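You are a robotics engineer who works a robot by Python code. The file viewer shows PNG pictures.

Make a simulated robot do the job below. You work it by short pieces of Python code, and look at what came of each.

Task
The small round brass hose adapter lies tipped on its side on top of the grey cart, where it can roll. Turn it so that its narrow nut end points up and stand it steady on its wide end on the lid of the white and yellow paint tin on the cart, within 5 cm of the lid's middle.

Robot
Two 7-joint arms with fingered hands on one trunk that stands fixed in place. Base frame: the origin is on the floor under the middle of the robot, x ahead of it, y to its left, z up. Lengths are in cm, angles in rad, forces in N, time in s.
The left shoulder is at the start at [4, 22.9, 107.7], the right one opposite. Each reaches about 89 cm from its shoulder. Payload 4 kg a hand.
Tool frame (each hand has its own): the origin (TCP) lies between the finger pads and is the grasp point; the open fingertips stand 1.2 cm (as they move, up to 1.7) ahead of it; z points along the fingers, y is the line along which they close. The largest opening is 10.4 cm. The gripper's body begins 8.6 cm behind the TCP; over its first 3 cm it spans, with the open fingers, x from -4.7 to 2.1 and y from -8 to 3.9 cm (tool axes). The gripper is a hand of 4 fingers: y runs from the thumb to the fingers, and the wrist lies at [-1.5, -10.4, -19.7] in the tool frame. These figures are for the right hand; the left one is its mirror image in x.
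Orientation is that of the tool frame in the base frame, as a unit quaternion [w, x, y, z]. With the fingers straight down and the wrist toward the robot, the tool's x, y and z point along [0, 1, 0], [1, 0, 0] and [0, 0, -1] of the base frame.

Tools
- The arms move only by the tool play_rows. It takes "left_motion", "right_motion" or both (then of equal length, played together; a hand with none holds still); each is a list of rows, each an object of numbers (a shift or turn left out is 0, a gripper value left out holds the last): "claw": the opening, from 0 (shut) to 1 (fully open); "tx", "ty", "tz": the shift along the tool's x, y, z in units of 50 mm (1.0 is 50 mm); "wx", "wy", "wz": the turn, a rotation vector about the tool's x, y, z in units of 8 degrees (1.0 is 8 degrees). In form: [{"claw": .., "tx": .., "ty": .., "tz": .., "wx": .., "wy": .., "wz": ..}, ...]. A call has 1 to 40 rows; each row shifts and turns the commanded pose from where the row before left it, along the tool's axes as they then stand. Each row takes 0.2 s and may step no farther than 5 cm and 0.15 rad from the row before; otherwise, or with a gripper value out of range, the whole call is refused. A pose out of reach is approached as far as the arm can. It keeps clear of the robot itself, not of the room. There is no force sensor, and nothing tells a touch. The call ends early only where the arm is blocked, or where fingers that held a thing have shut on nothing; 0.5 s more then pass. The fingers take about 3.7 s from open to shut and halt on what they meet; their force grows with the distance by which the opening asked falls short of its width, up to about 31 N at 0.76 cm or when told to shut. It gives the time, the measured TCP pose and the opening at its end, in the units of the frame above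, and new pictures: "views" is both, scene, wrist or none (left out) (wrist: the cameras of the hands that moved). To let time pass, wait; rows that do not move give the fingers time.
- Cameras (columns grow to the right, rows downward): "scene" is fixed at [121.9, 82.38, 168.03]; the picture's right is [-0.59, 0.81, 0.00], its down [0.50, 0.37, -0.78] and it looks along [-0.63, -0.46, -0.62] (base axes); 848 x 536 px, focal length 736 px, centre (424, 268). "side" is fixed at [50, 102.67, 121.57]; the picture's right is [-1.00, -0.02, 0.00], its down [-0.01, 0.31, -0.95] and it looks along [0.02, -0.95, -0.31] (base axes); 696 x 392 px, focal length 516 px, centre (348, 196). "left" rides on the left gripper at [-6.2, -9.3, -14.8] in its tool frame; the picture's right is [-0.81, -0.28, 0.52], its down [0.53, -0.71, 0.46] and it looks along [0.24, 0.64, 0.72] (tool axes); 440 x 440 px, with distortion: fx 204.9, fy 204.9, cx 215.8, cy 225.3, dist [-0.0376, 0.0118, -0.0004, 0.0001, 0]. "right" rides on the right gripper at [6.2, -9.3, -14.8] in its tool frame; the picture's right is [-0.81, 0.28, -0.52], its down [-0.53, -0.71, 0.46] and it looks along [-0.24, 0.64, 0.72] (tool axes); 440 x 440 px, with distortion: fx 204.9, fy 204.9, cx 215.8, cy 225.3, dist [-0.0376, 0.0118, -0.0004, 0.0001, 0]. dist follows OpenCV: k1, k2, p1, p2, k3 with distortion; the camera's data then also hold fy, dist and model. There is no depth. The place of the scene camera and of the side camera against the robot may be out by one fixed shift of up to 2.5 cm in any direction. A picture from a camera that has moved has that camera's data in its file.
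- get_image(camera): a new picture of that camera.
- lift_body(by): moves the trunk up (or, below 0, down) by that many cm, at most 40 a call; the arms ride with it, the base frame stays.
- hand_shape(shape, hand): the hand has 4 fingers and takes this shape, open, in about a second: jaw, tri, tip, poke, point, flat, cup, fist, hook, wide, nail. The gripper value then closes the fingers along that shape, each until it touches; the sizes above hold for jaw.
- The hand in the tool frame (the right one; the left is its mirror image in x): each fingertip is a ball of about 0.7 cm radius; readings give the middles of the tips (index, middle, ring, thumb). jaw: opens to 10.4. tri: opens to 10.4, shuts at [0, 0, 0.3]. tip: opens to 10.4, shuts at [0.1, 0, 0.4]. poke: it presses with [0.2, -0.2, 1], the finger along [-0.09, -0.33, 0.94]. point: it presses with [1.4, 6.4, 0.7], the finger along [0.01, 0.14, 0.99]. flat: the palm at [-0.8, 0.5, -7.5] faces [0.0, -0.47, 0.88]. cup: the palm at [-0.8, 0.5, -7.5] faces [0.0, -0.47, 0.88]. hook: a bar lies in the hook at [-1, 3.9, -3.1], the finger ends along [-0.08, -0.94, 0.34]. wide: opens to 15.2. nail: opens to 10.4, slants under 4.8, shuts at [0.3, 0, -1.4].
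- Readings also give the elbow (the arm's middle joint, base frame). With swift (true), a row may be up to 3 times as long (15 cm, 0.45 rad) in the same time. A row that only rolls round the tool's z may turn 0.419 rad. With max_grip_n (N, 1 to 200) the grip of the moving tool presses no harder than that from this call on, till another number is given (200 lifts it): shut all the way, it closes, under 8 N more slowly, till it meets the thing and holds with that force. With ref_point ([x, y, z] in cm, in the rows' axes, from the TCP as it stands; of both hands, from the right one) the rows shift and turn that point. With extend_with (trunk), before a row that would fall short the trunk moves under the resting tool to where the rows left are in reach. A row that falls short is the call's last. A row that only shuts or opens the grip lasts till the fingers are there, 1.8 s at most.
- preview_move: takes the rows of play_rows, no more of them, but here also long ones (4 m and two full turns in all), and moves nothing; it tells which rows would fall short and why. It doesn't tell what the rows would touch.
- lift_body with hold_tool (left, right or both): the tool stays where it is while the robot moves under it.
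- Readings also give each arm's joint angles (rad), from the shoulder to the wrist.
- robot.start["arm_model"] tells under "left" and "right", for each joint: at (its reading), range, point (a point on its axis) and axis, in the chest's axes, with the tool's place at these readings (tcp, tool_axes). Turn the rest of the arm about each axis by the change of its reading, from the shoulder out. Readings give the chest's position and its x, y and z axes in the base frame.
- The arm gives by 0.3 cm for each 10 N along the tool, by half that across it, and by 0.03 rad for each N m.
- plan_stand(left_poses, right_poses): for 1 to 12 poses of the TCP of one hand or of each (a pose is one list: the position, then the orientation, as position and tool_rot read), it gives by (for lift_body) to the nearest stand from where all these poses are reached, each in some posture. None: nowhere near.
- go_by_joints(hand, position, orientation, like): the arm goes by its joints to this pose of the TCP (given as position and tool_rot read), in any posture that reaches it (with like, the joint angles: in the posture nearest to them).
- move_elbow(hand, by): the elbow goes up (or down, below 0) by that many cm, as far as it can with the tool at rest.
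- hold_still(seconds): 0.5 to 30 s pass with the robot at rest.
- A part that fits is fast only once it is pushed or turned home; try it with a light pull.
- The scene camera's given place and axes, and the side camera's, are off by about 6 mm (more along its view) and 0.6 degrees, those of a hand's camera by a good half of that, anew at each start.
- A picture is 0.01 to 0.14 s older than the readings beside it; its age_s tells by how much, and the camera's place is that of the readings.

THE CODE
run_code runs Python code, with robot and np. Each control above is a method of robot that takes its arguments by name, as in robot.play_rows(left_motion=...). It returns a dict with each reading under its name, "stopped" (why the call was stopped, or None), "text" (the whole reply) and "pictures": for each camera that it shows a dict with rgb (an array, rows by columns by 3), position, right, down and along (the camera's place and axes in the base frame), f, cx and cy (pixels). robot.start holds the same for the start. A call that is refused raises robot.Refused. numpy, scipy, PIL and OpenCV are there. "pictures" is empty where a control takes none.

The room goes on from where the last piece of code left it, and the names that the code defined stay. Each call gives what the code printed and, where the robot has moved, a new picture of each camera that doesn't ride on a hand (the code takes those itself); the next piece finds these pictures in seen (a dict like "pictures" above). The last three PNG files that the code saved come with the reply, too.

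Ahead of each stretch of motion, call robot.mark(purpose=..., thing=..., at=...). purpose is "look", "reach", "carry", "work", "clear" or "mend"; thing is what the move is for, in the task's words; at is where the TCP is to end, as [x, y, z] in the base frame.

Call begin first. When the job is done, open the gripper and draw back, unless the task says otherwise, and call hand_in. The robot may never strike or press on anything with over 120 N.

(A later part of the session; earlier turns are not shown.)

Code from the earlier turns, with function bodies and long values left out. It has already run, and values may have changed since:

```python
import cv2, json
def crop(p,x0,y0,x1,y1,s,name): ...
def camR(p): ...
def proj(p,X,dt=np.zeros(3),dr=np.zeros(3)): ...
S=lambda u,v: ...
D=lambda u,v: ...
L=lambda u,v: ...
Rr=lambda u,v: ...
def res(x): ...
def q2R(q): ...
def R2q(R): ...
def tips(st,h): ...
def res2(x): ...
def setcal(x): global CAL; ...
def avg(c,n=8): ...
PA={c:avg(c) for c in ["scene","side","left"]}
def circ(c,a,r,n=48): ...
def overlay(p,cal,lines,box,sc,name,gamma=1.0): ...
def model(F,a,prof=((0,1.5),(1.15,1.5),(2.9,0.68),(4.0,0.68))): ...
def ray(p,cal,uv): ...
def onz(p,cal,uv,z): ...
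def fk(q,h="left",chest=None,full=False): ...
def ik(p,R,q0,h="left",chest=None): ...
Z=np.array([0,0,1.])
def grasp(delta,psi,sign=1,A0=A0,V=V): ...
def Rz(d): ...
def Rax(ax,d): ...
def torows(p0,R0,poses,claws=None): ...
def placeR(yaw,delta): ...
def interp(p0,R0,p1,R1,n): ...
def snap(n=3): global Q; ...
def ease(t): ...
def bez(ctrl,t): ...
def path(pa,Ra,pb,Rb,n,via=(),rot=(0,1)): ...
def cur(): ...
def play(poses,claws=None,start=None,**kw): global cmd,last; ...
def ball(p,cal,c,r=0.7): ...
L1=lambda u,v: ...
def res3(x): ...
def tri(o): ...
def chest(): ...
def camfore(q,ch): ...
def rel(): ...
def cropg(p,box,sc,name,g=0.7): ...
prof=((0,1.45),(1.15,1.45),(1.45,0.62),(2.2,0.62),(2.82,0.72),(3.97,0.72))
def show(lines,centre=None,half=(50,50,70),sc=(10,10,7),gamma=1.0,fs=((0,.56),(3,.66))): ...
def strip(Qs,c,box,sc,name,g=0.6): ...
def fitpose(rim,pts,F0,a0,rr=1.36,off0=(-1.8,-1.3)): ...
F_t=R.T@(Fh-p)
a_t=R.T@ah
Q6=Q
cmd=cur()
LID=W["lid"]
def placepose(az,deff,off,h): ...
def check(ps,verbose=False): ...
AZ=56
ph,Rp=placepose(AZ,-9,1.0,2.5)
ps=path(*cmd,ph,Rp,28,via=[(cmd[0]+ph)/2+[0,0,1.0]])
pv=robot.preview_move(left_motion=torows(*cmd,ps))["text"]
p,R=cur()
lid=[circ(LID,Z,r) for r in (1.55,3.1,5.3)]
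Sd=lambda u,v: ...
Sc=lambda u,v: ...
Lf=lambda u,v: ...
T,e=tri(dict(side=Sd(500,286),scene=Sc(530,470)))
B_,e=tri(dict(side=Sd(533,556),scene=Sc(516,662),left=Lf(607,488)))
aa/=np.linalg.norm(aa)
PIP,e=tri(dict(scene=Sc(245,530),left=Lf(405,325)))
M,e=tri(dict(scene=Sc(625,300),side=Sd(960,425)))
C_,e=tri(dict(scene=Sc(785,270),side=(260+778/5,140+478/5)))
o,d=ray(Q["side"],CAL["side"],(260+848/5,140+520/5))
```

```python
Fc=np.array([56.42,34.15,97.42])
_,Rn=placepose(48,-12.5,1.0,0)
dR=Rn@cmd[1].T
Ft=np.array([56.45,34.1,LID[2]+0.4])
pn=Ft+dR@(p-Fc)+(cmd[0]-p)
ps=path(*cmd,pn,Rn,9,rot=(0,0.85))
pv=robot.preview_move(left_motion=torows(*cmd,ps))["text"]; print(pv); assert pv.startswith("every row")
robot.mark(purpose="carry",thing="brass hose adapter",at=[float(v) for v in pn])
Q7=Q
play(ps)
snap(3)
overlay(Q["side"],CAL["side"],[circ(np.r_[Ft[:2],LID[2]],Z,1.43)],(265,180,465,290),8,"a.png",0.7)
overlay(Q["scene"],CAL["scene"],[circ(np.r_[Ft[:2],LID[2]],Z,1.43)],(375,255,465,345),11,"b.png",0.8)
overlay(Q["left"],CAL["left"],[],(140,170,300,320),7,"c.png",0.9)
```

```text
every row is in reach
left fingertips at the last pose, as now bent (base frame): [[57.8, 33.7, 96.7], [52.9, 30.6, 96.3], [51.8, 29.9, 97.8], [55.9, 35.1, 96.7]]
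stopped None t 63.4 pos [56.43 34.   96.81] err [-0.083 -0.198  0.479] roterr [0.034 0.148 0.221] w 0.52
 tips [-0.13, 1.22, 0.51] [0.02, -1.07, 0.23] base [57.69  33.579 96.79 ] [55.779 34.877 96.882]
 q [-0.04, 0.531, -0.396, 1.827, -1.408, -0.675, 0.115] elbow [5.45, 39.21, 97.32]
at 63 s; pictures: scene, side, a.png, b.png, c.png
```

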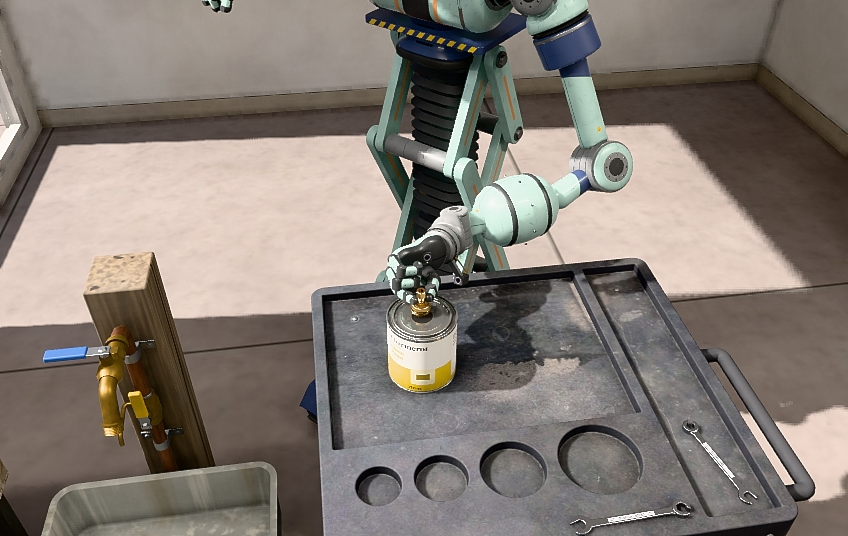

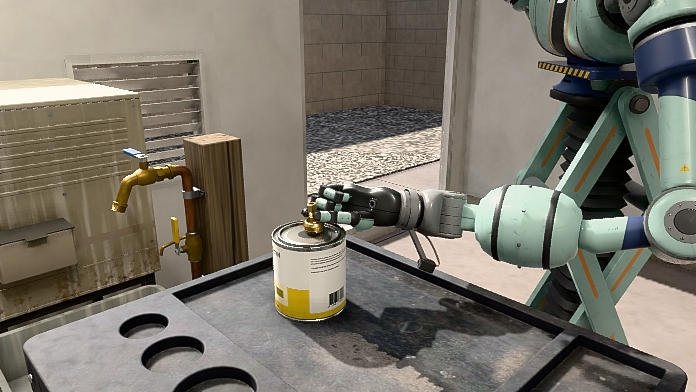

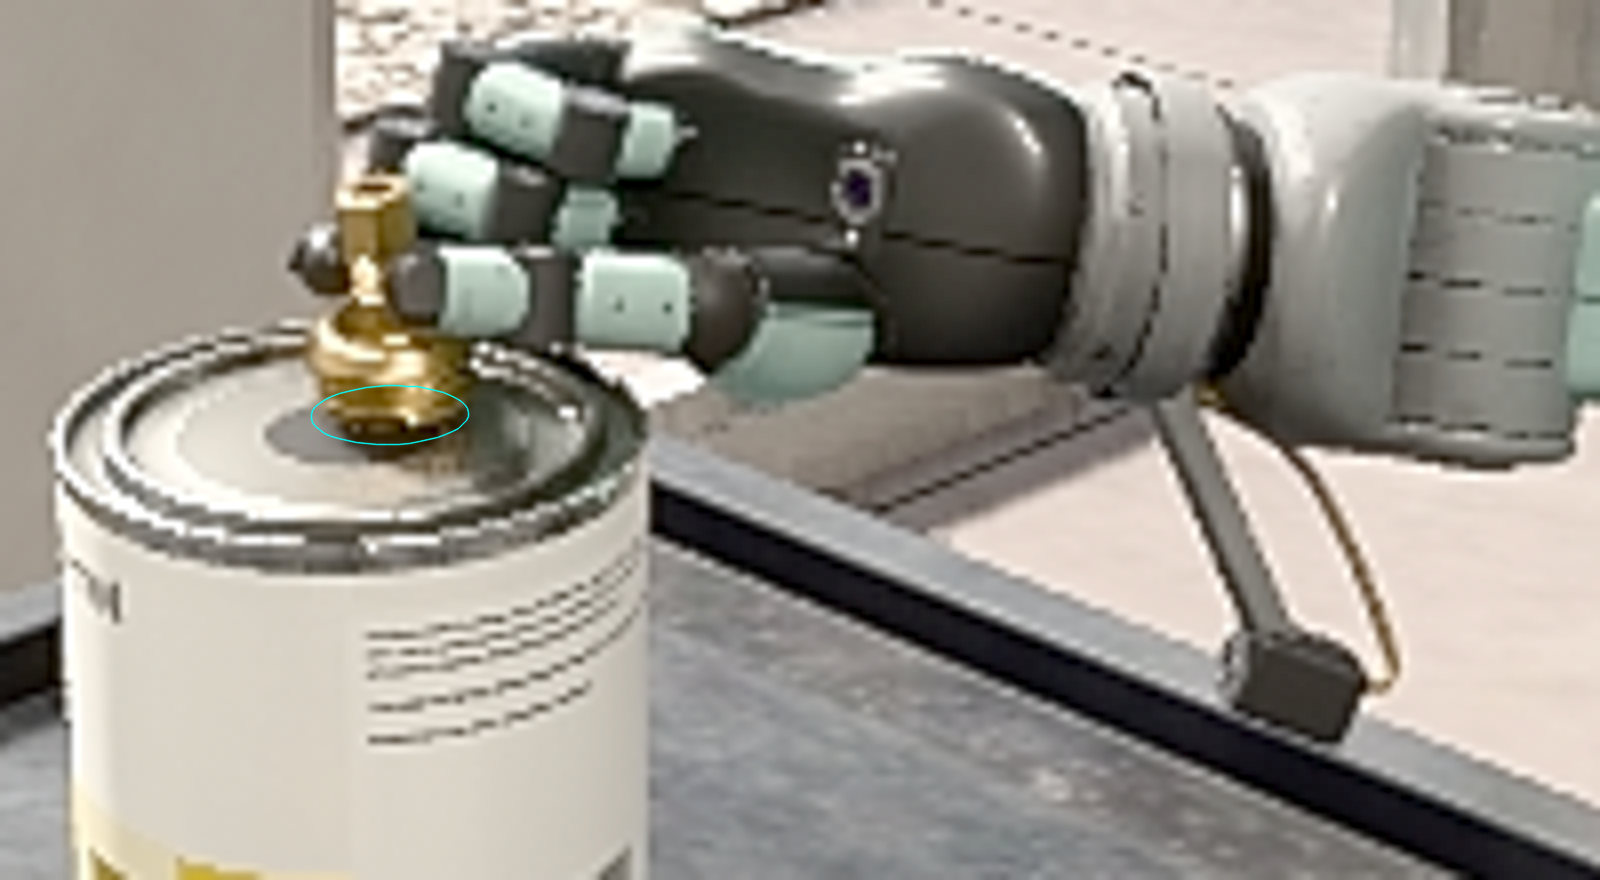

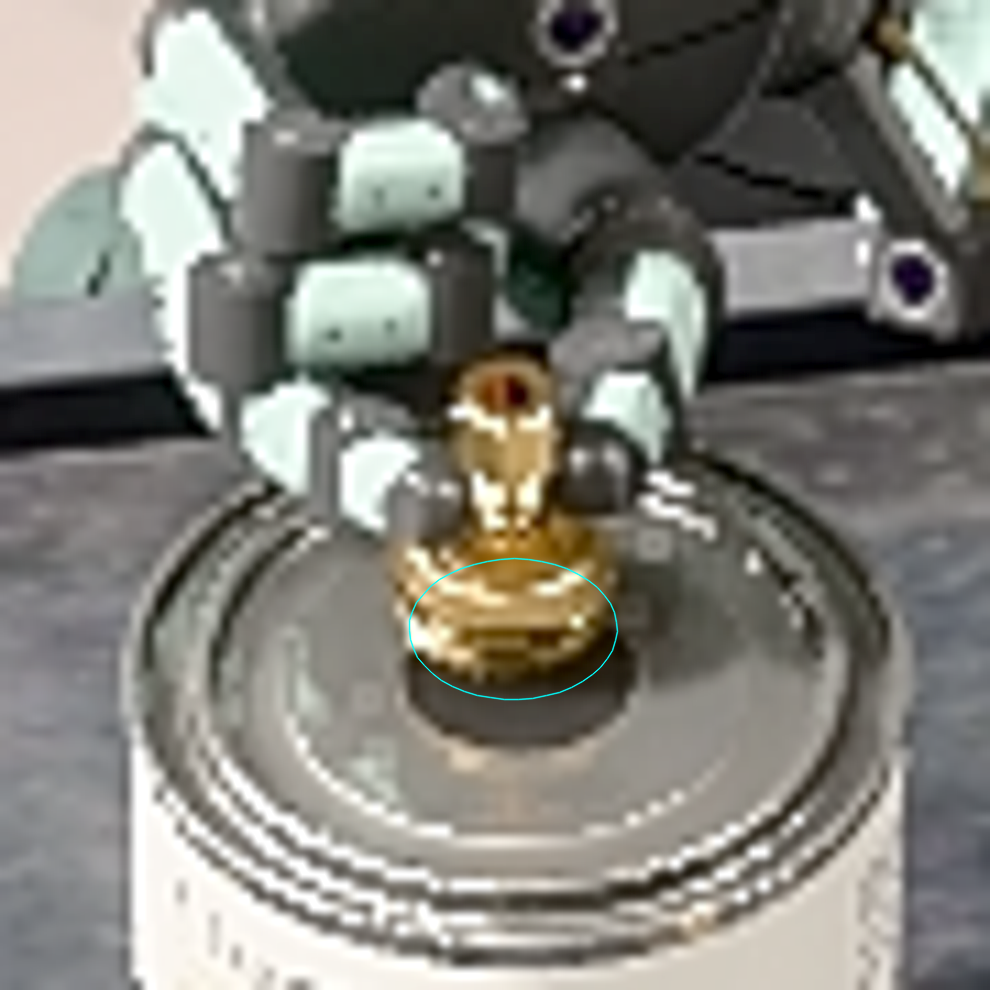

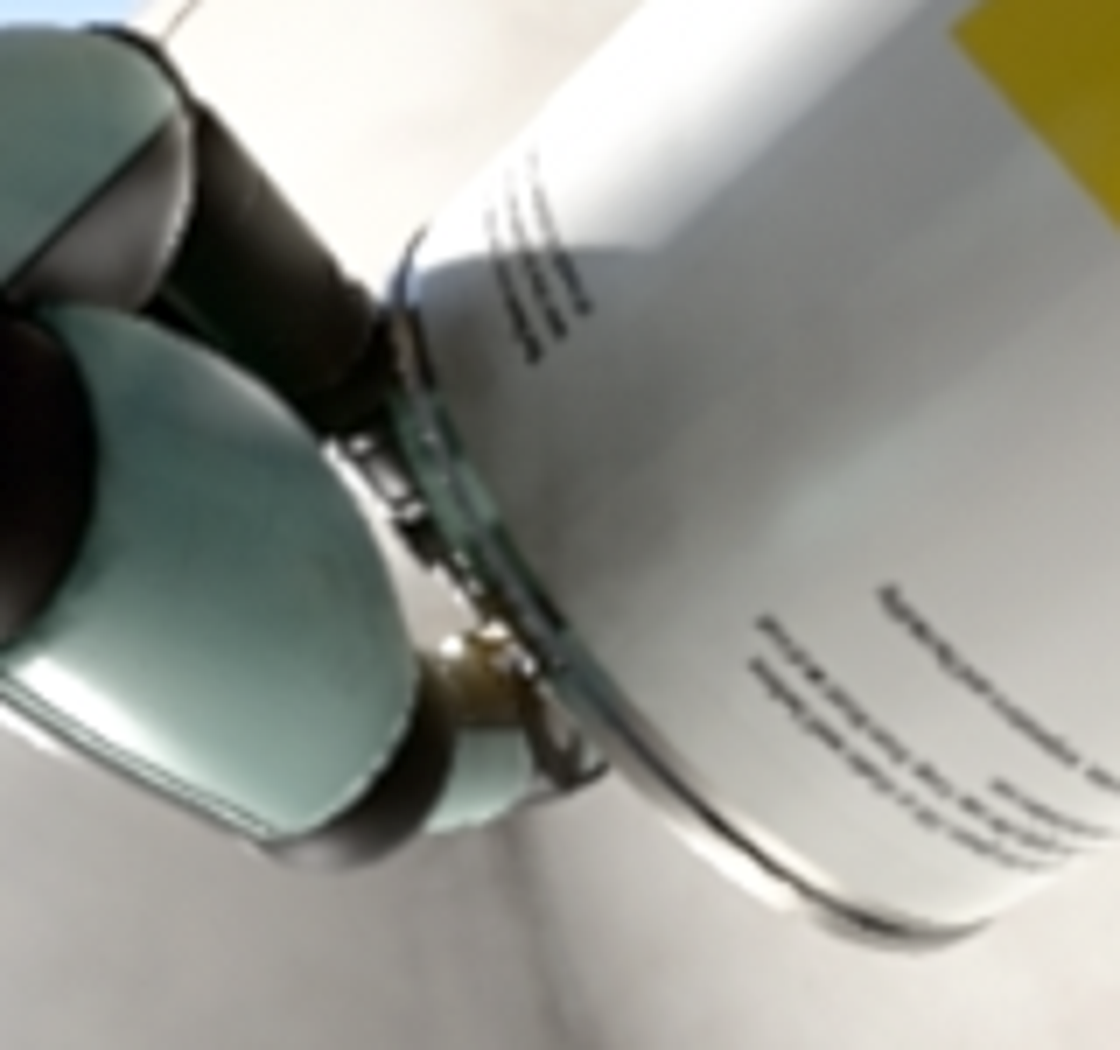

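```python
T,e=tri(dict(side=(265+372/8,180+190/8),scene=(375+503/11,255+393/11))); print("top",T,e)
Q8=Q
u48=np.array([np.cos(np.radians(48)),np.sin(np.radians(48)),0])
p0=cmd[0]; dz=float(np.clip(T[2]-3.82-LID[2]+0.08,0.35,0.55)); print(dz)
play([(p0+[0,0,-dz*f]-g*u48,Rn) for f,g in [(0.3,0),(0.6,0),(0.85,0.07),(1,0.15)]])
snap(3)
strip([Q8,Q],"side",(285,190,365,255),11,"a.png",0.7)
strip([Q8,Q],"scene",(390,275,455,335),13,"b.png",0.8)
strip([Q8,Q],"left",(160,190,260,310),8,"c.png",0.7)
```

```text
top [56.659 34.102 98.45 ] [ 0.173 -0.238 -0.028  0.302]
0.55
stopped None t 64.5 pos [56.48 34.05 96.44] err [ 0.067 -0.037  0.659] roterr [-0.048  0.112  0.286] w 0.49
 tips [-0.13, 1.22, 0.51] [0.12, -1.13, 0.26] base [57.741 33.631 96.421] [55.788 34.972 96.614]
 q [-0.04, 0.527, -0.401, 1.813, -1.429, -0.679, 0.138] elbow [5.62, 39.24, 97.41]
at 65 s; pictures: scene, side, a.png, b.png, c.png
```

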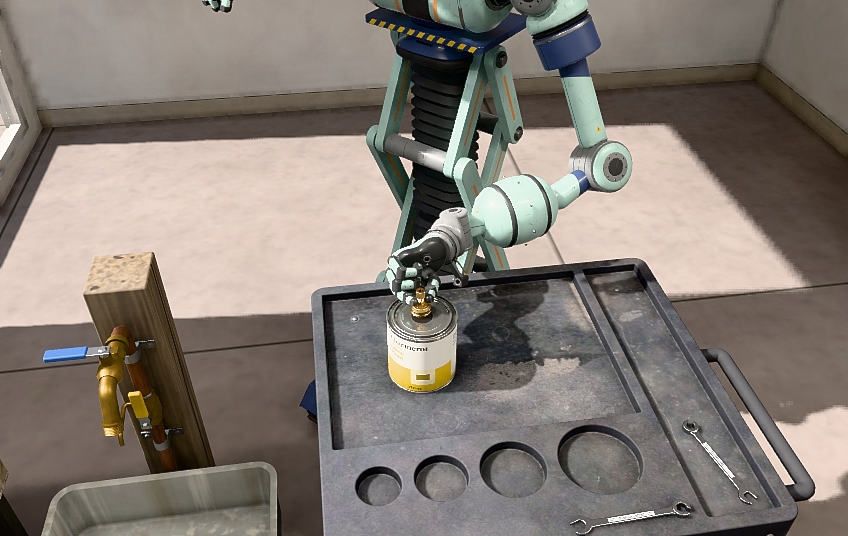

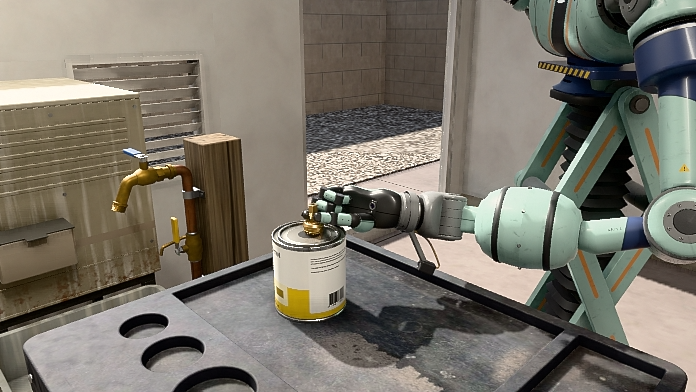

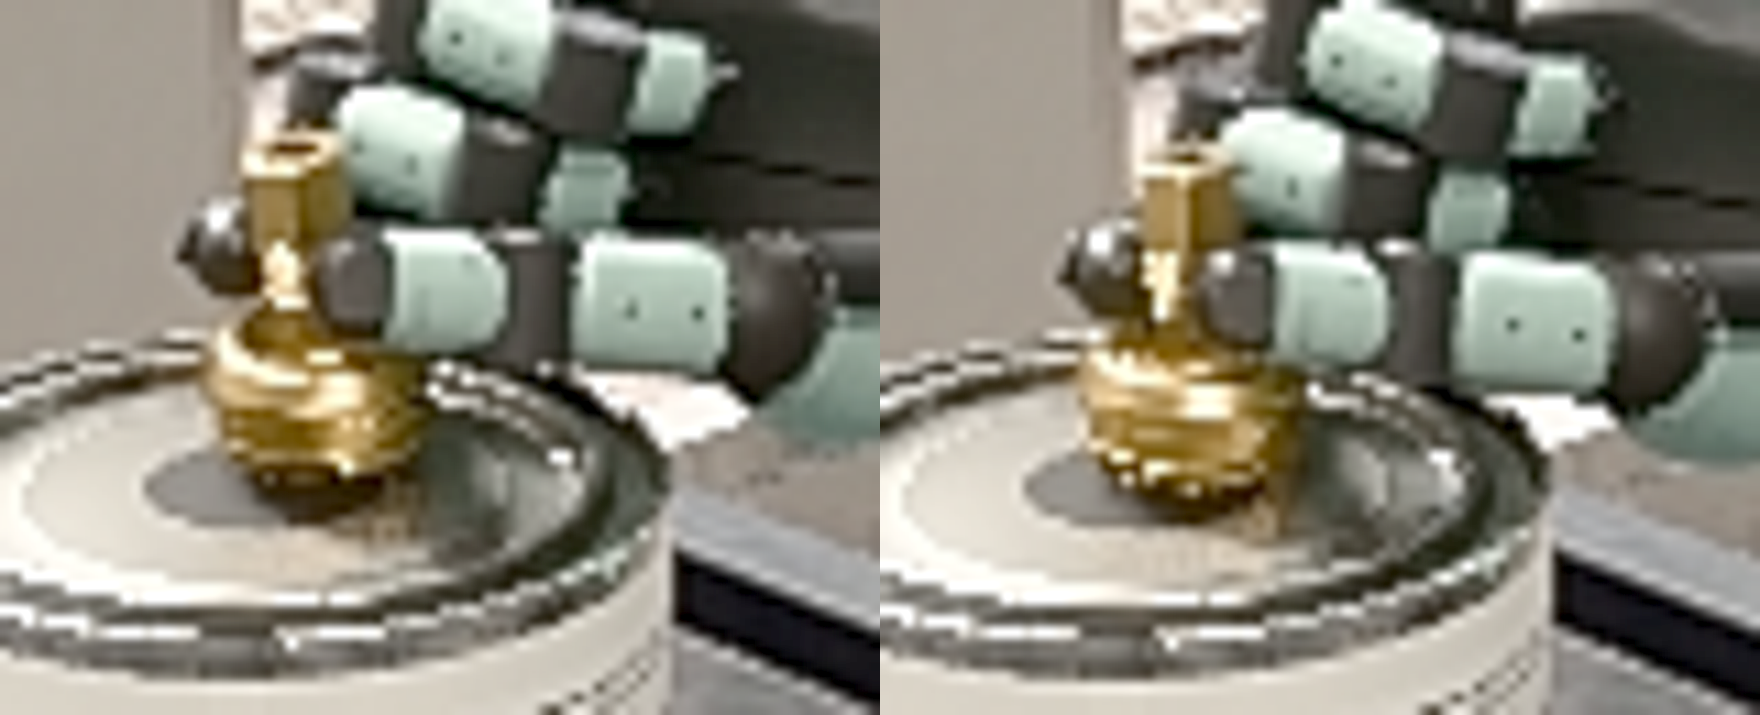

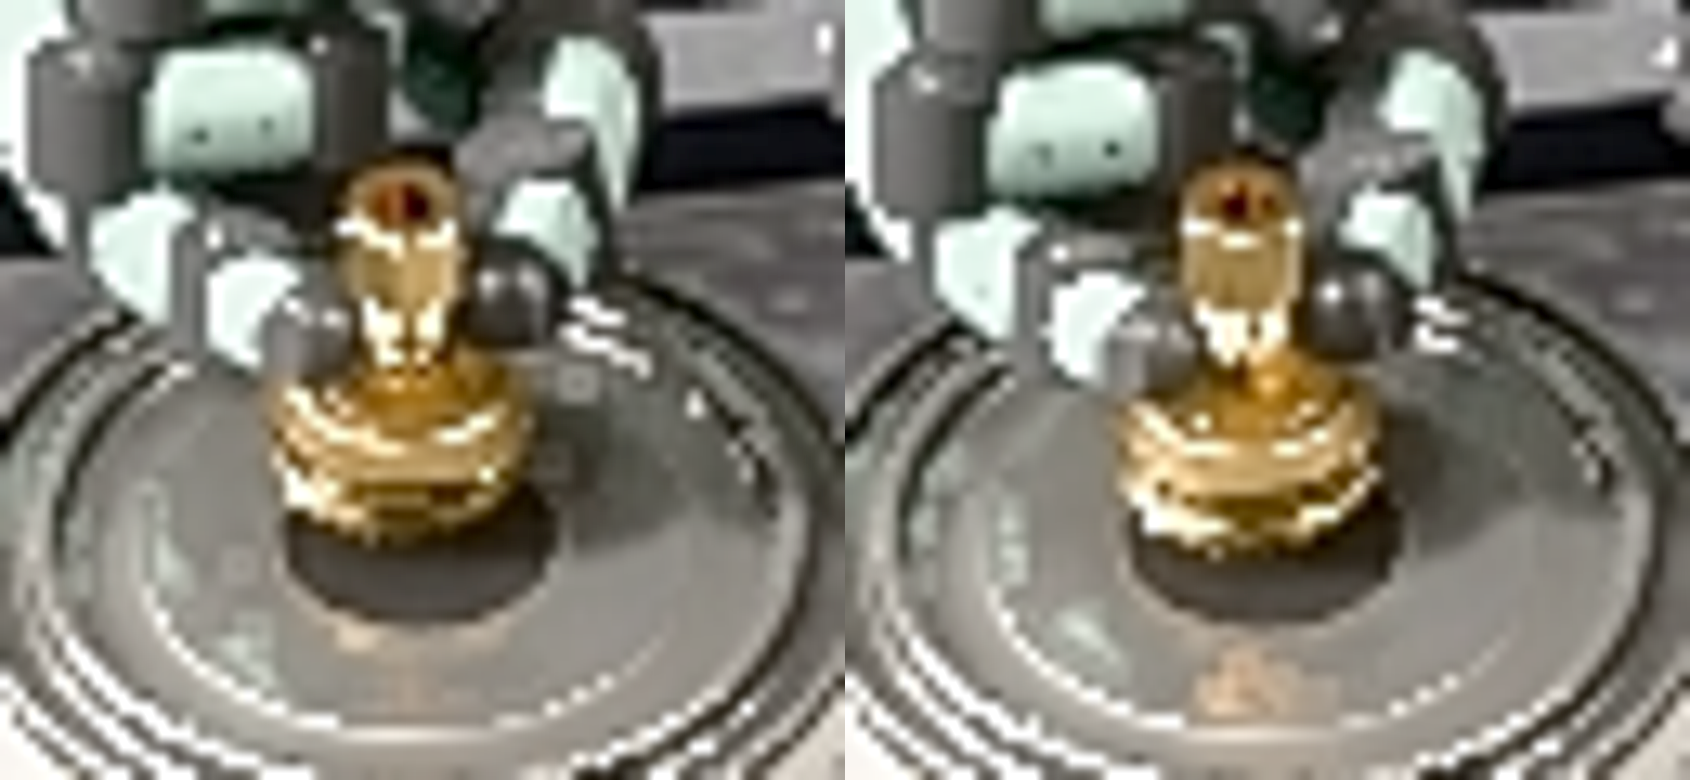

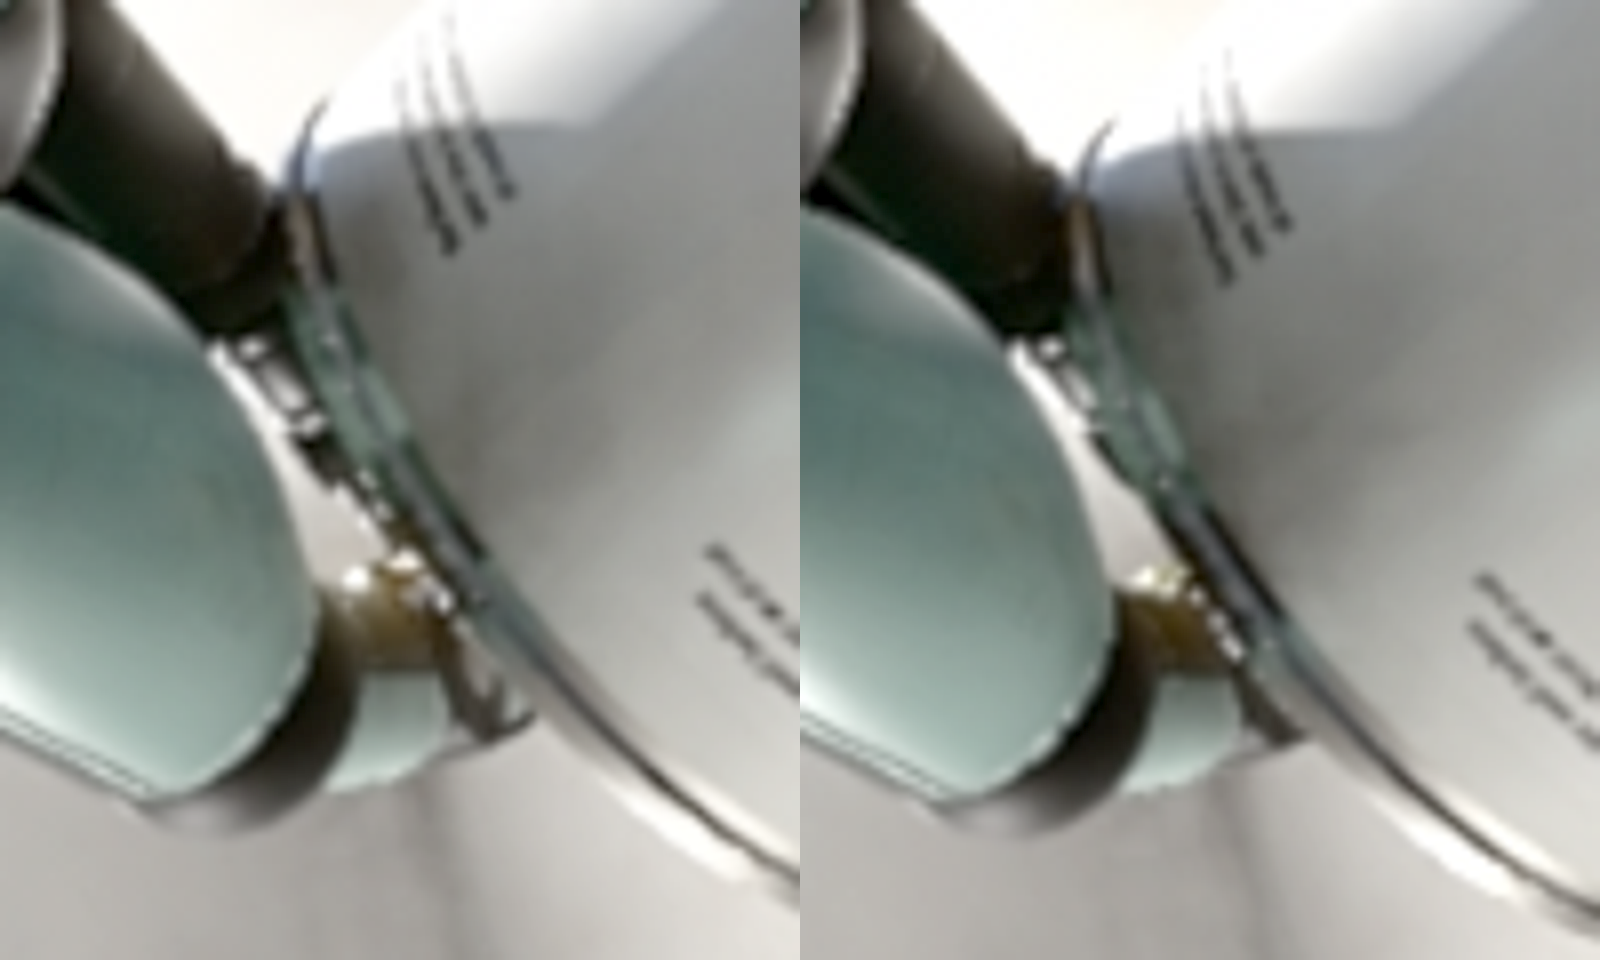

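```python
p0=cmd[0]
pend=p0-11*u48+[0,0,9]
robot.mark(purpose="clear",thing="brass hose adapter",at=[float(v) for v in pend])
op=[(p0+[0,0,z],Rn) for z in (0.0,0.02,0.06,0.12,0.2,0.3,0.45)]
_,Re=placepose(48,0,1.0,0)
ps=op+path(op[-1][0],Rn,pend,Re,12,via=[op[-1][0]-3*u48+[0,0,3.5]])
cl=[0.14,0.2,0.26,0.32,0.36,0.4,0.42]+[0.45]*12
pv=robot.preview_move(left_motion=torows(*cmd,ps,cl))["text"]; print(pv); assert pv.startswith("every row")
play(ps,cl)
snap(4)
overlay(Q["side"],CAL["side"],[],(265,175,365,330),7,"a.png",0.8)
overlay(Q["scene"],CAL["scene"],[],(375,265,470,400),8,"b.png",0.9)
overlay(Q["left"],CAL["left"],[],(120,120,400,400),3,"c.png",0.9)
```

```text
every row is in reach
left fingertips at the last pose, as now bent (base frame): [[50.3, 25.4, 105.0], [45.4, 22.3, 105.9], [44.6, 21.8, 107.6], [48.4, 26.7, 105.2]]
stopped None t 70.5 pos [ 48.99  25.71 105.19] err [-0.062 -0.202  0.409] roterr [ 0.181 -0.008  0.09 ] w 4.61
 tips [-0.01, 2.98, 0.41] [-0.05, -3.04, 0.35] base [ 51.482  24.025 105.175] [ 46.961  28.001 105.147]
 q [-0.084, 0.485, -0.492, 2.354, -0.881, -1.005, -0.499] elbow [4.14, 37.7, 96.54]
at 70 s; pictures: scene, side, a.png, b.png, c.png
```

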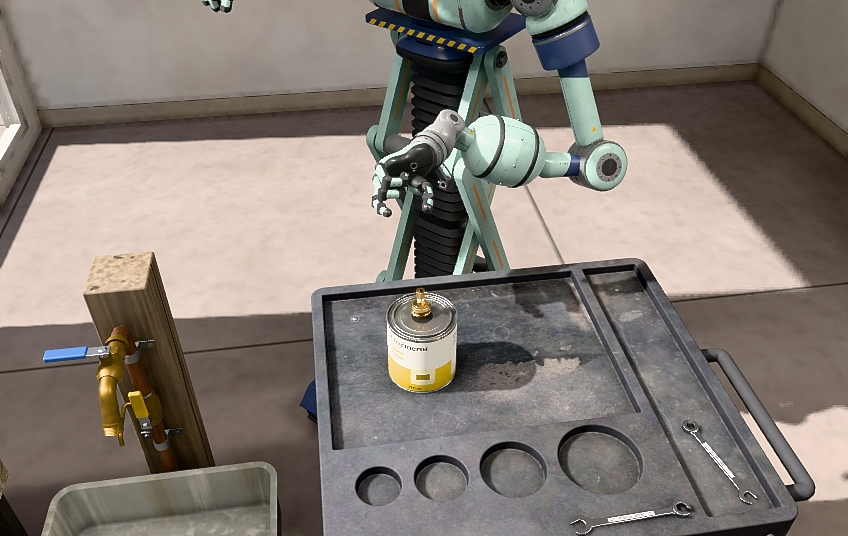

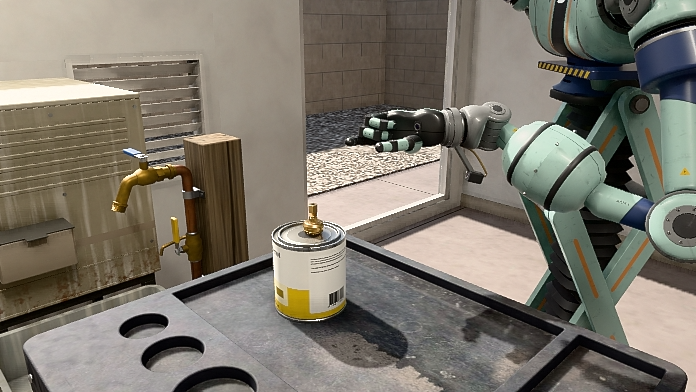

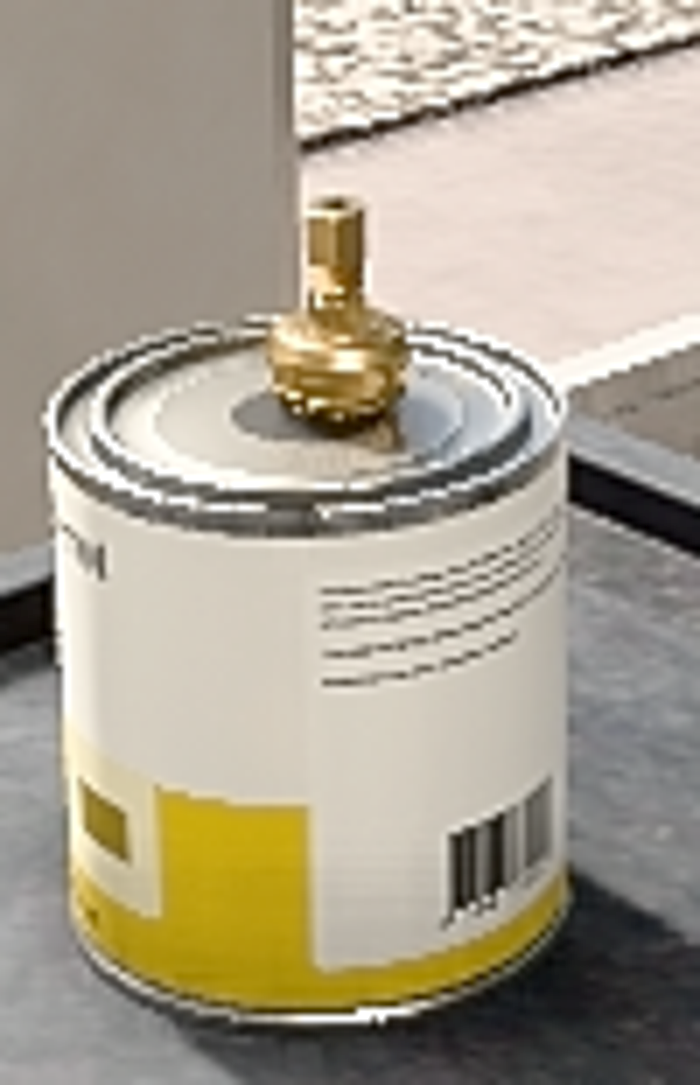

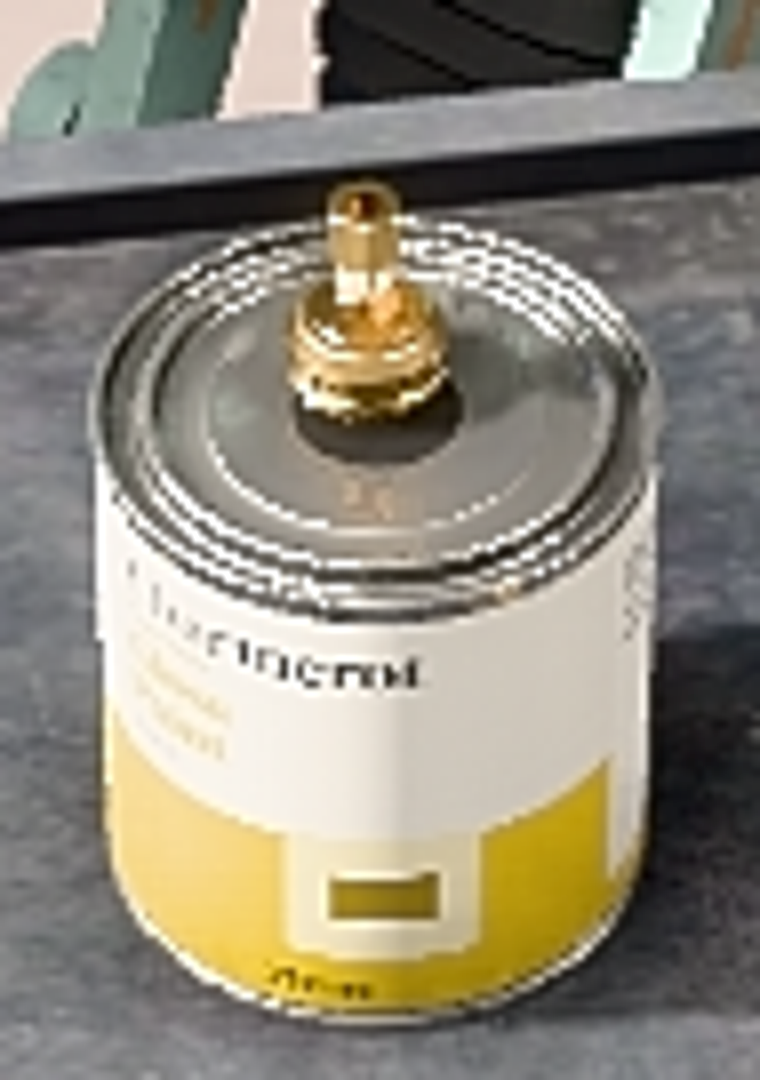

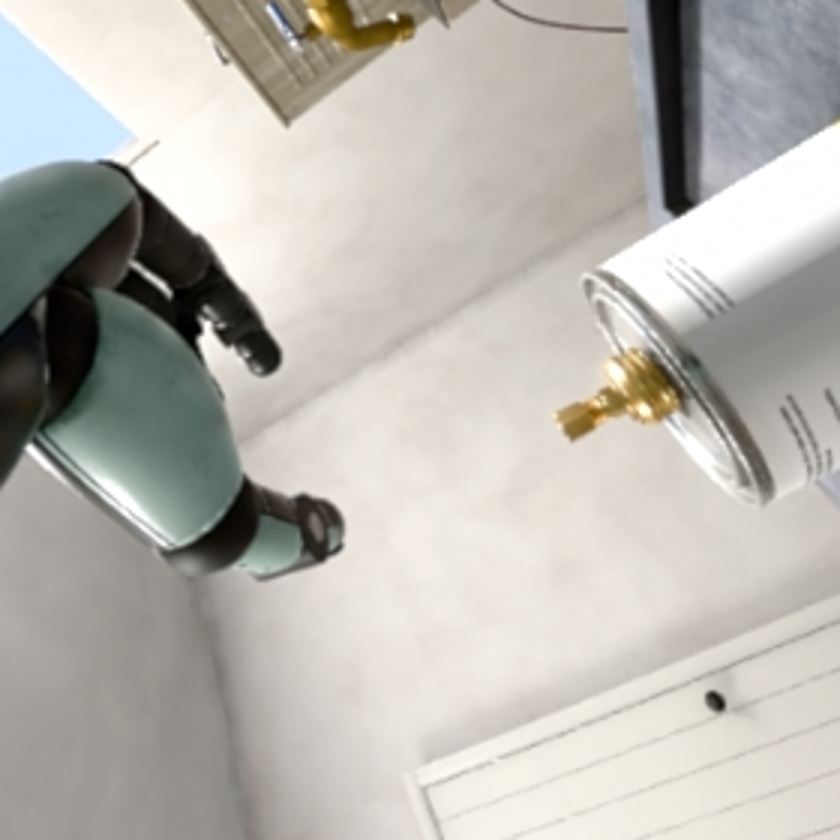

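```python
T,e=tri(dict(side=(265+336/7,175+205/7),scene=(375+363/8,265+206/8)))
B_,e2=tri(dict(side=(265+340/7,175+392/7),scene=(375+371/8,265+368/8)))
print("top",T,"base",B_,"offset",np.linalg.norm((B_-LID)[:2]),"lean",np.degrees(np.arctan2(np.linalg.norm((T-B_)[:2]),(T-B_)[2])))
for nm,(x0,y0,x1,y1) in dict(tin=(395,345,452,392),spanner1=(680,418,762,508),spanner2=(565,498,695,530)).items():
    m=cv2.matchTemplate(Q["scene"]["rgb"][y0-5:y1+5,x0-5:x1+5],PA["scene"]["rgb"][y0:y1,x0:x1],cv2.TM_CCOEFF_NORMED); print(nm,np.array(cv2.minMaxLoc(m)[3])-5,round(m.max(),3))
```

```text
top [56.484 33.911 98.275] base [56.443 34.049 94.236] offset 0.9597597151860517 lean 2.0384377609959246
tin [0 0] 1.0
spanner1 [0 0] 0.956
spanner2 [0 0] 0.998
at 70 s; pictures: none, as the robot has not moved
```

Request:
hand_in()

```text
Handed in.
```

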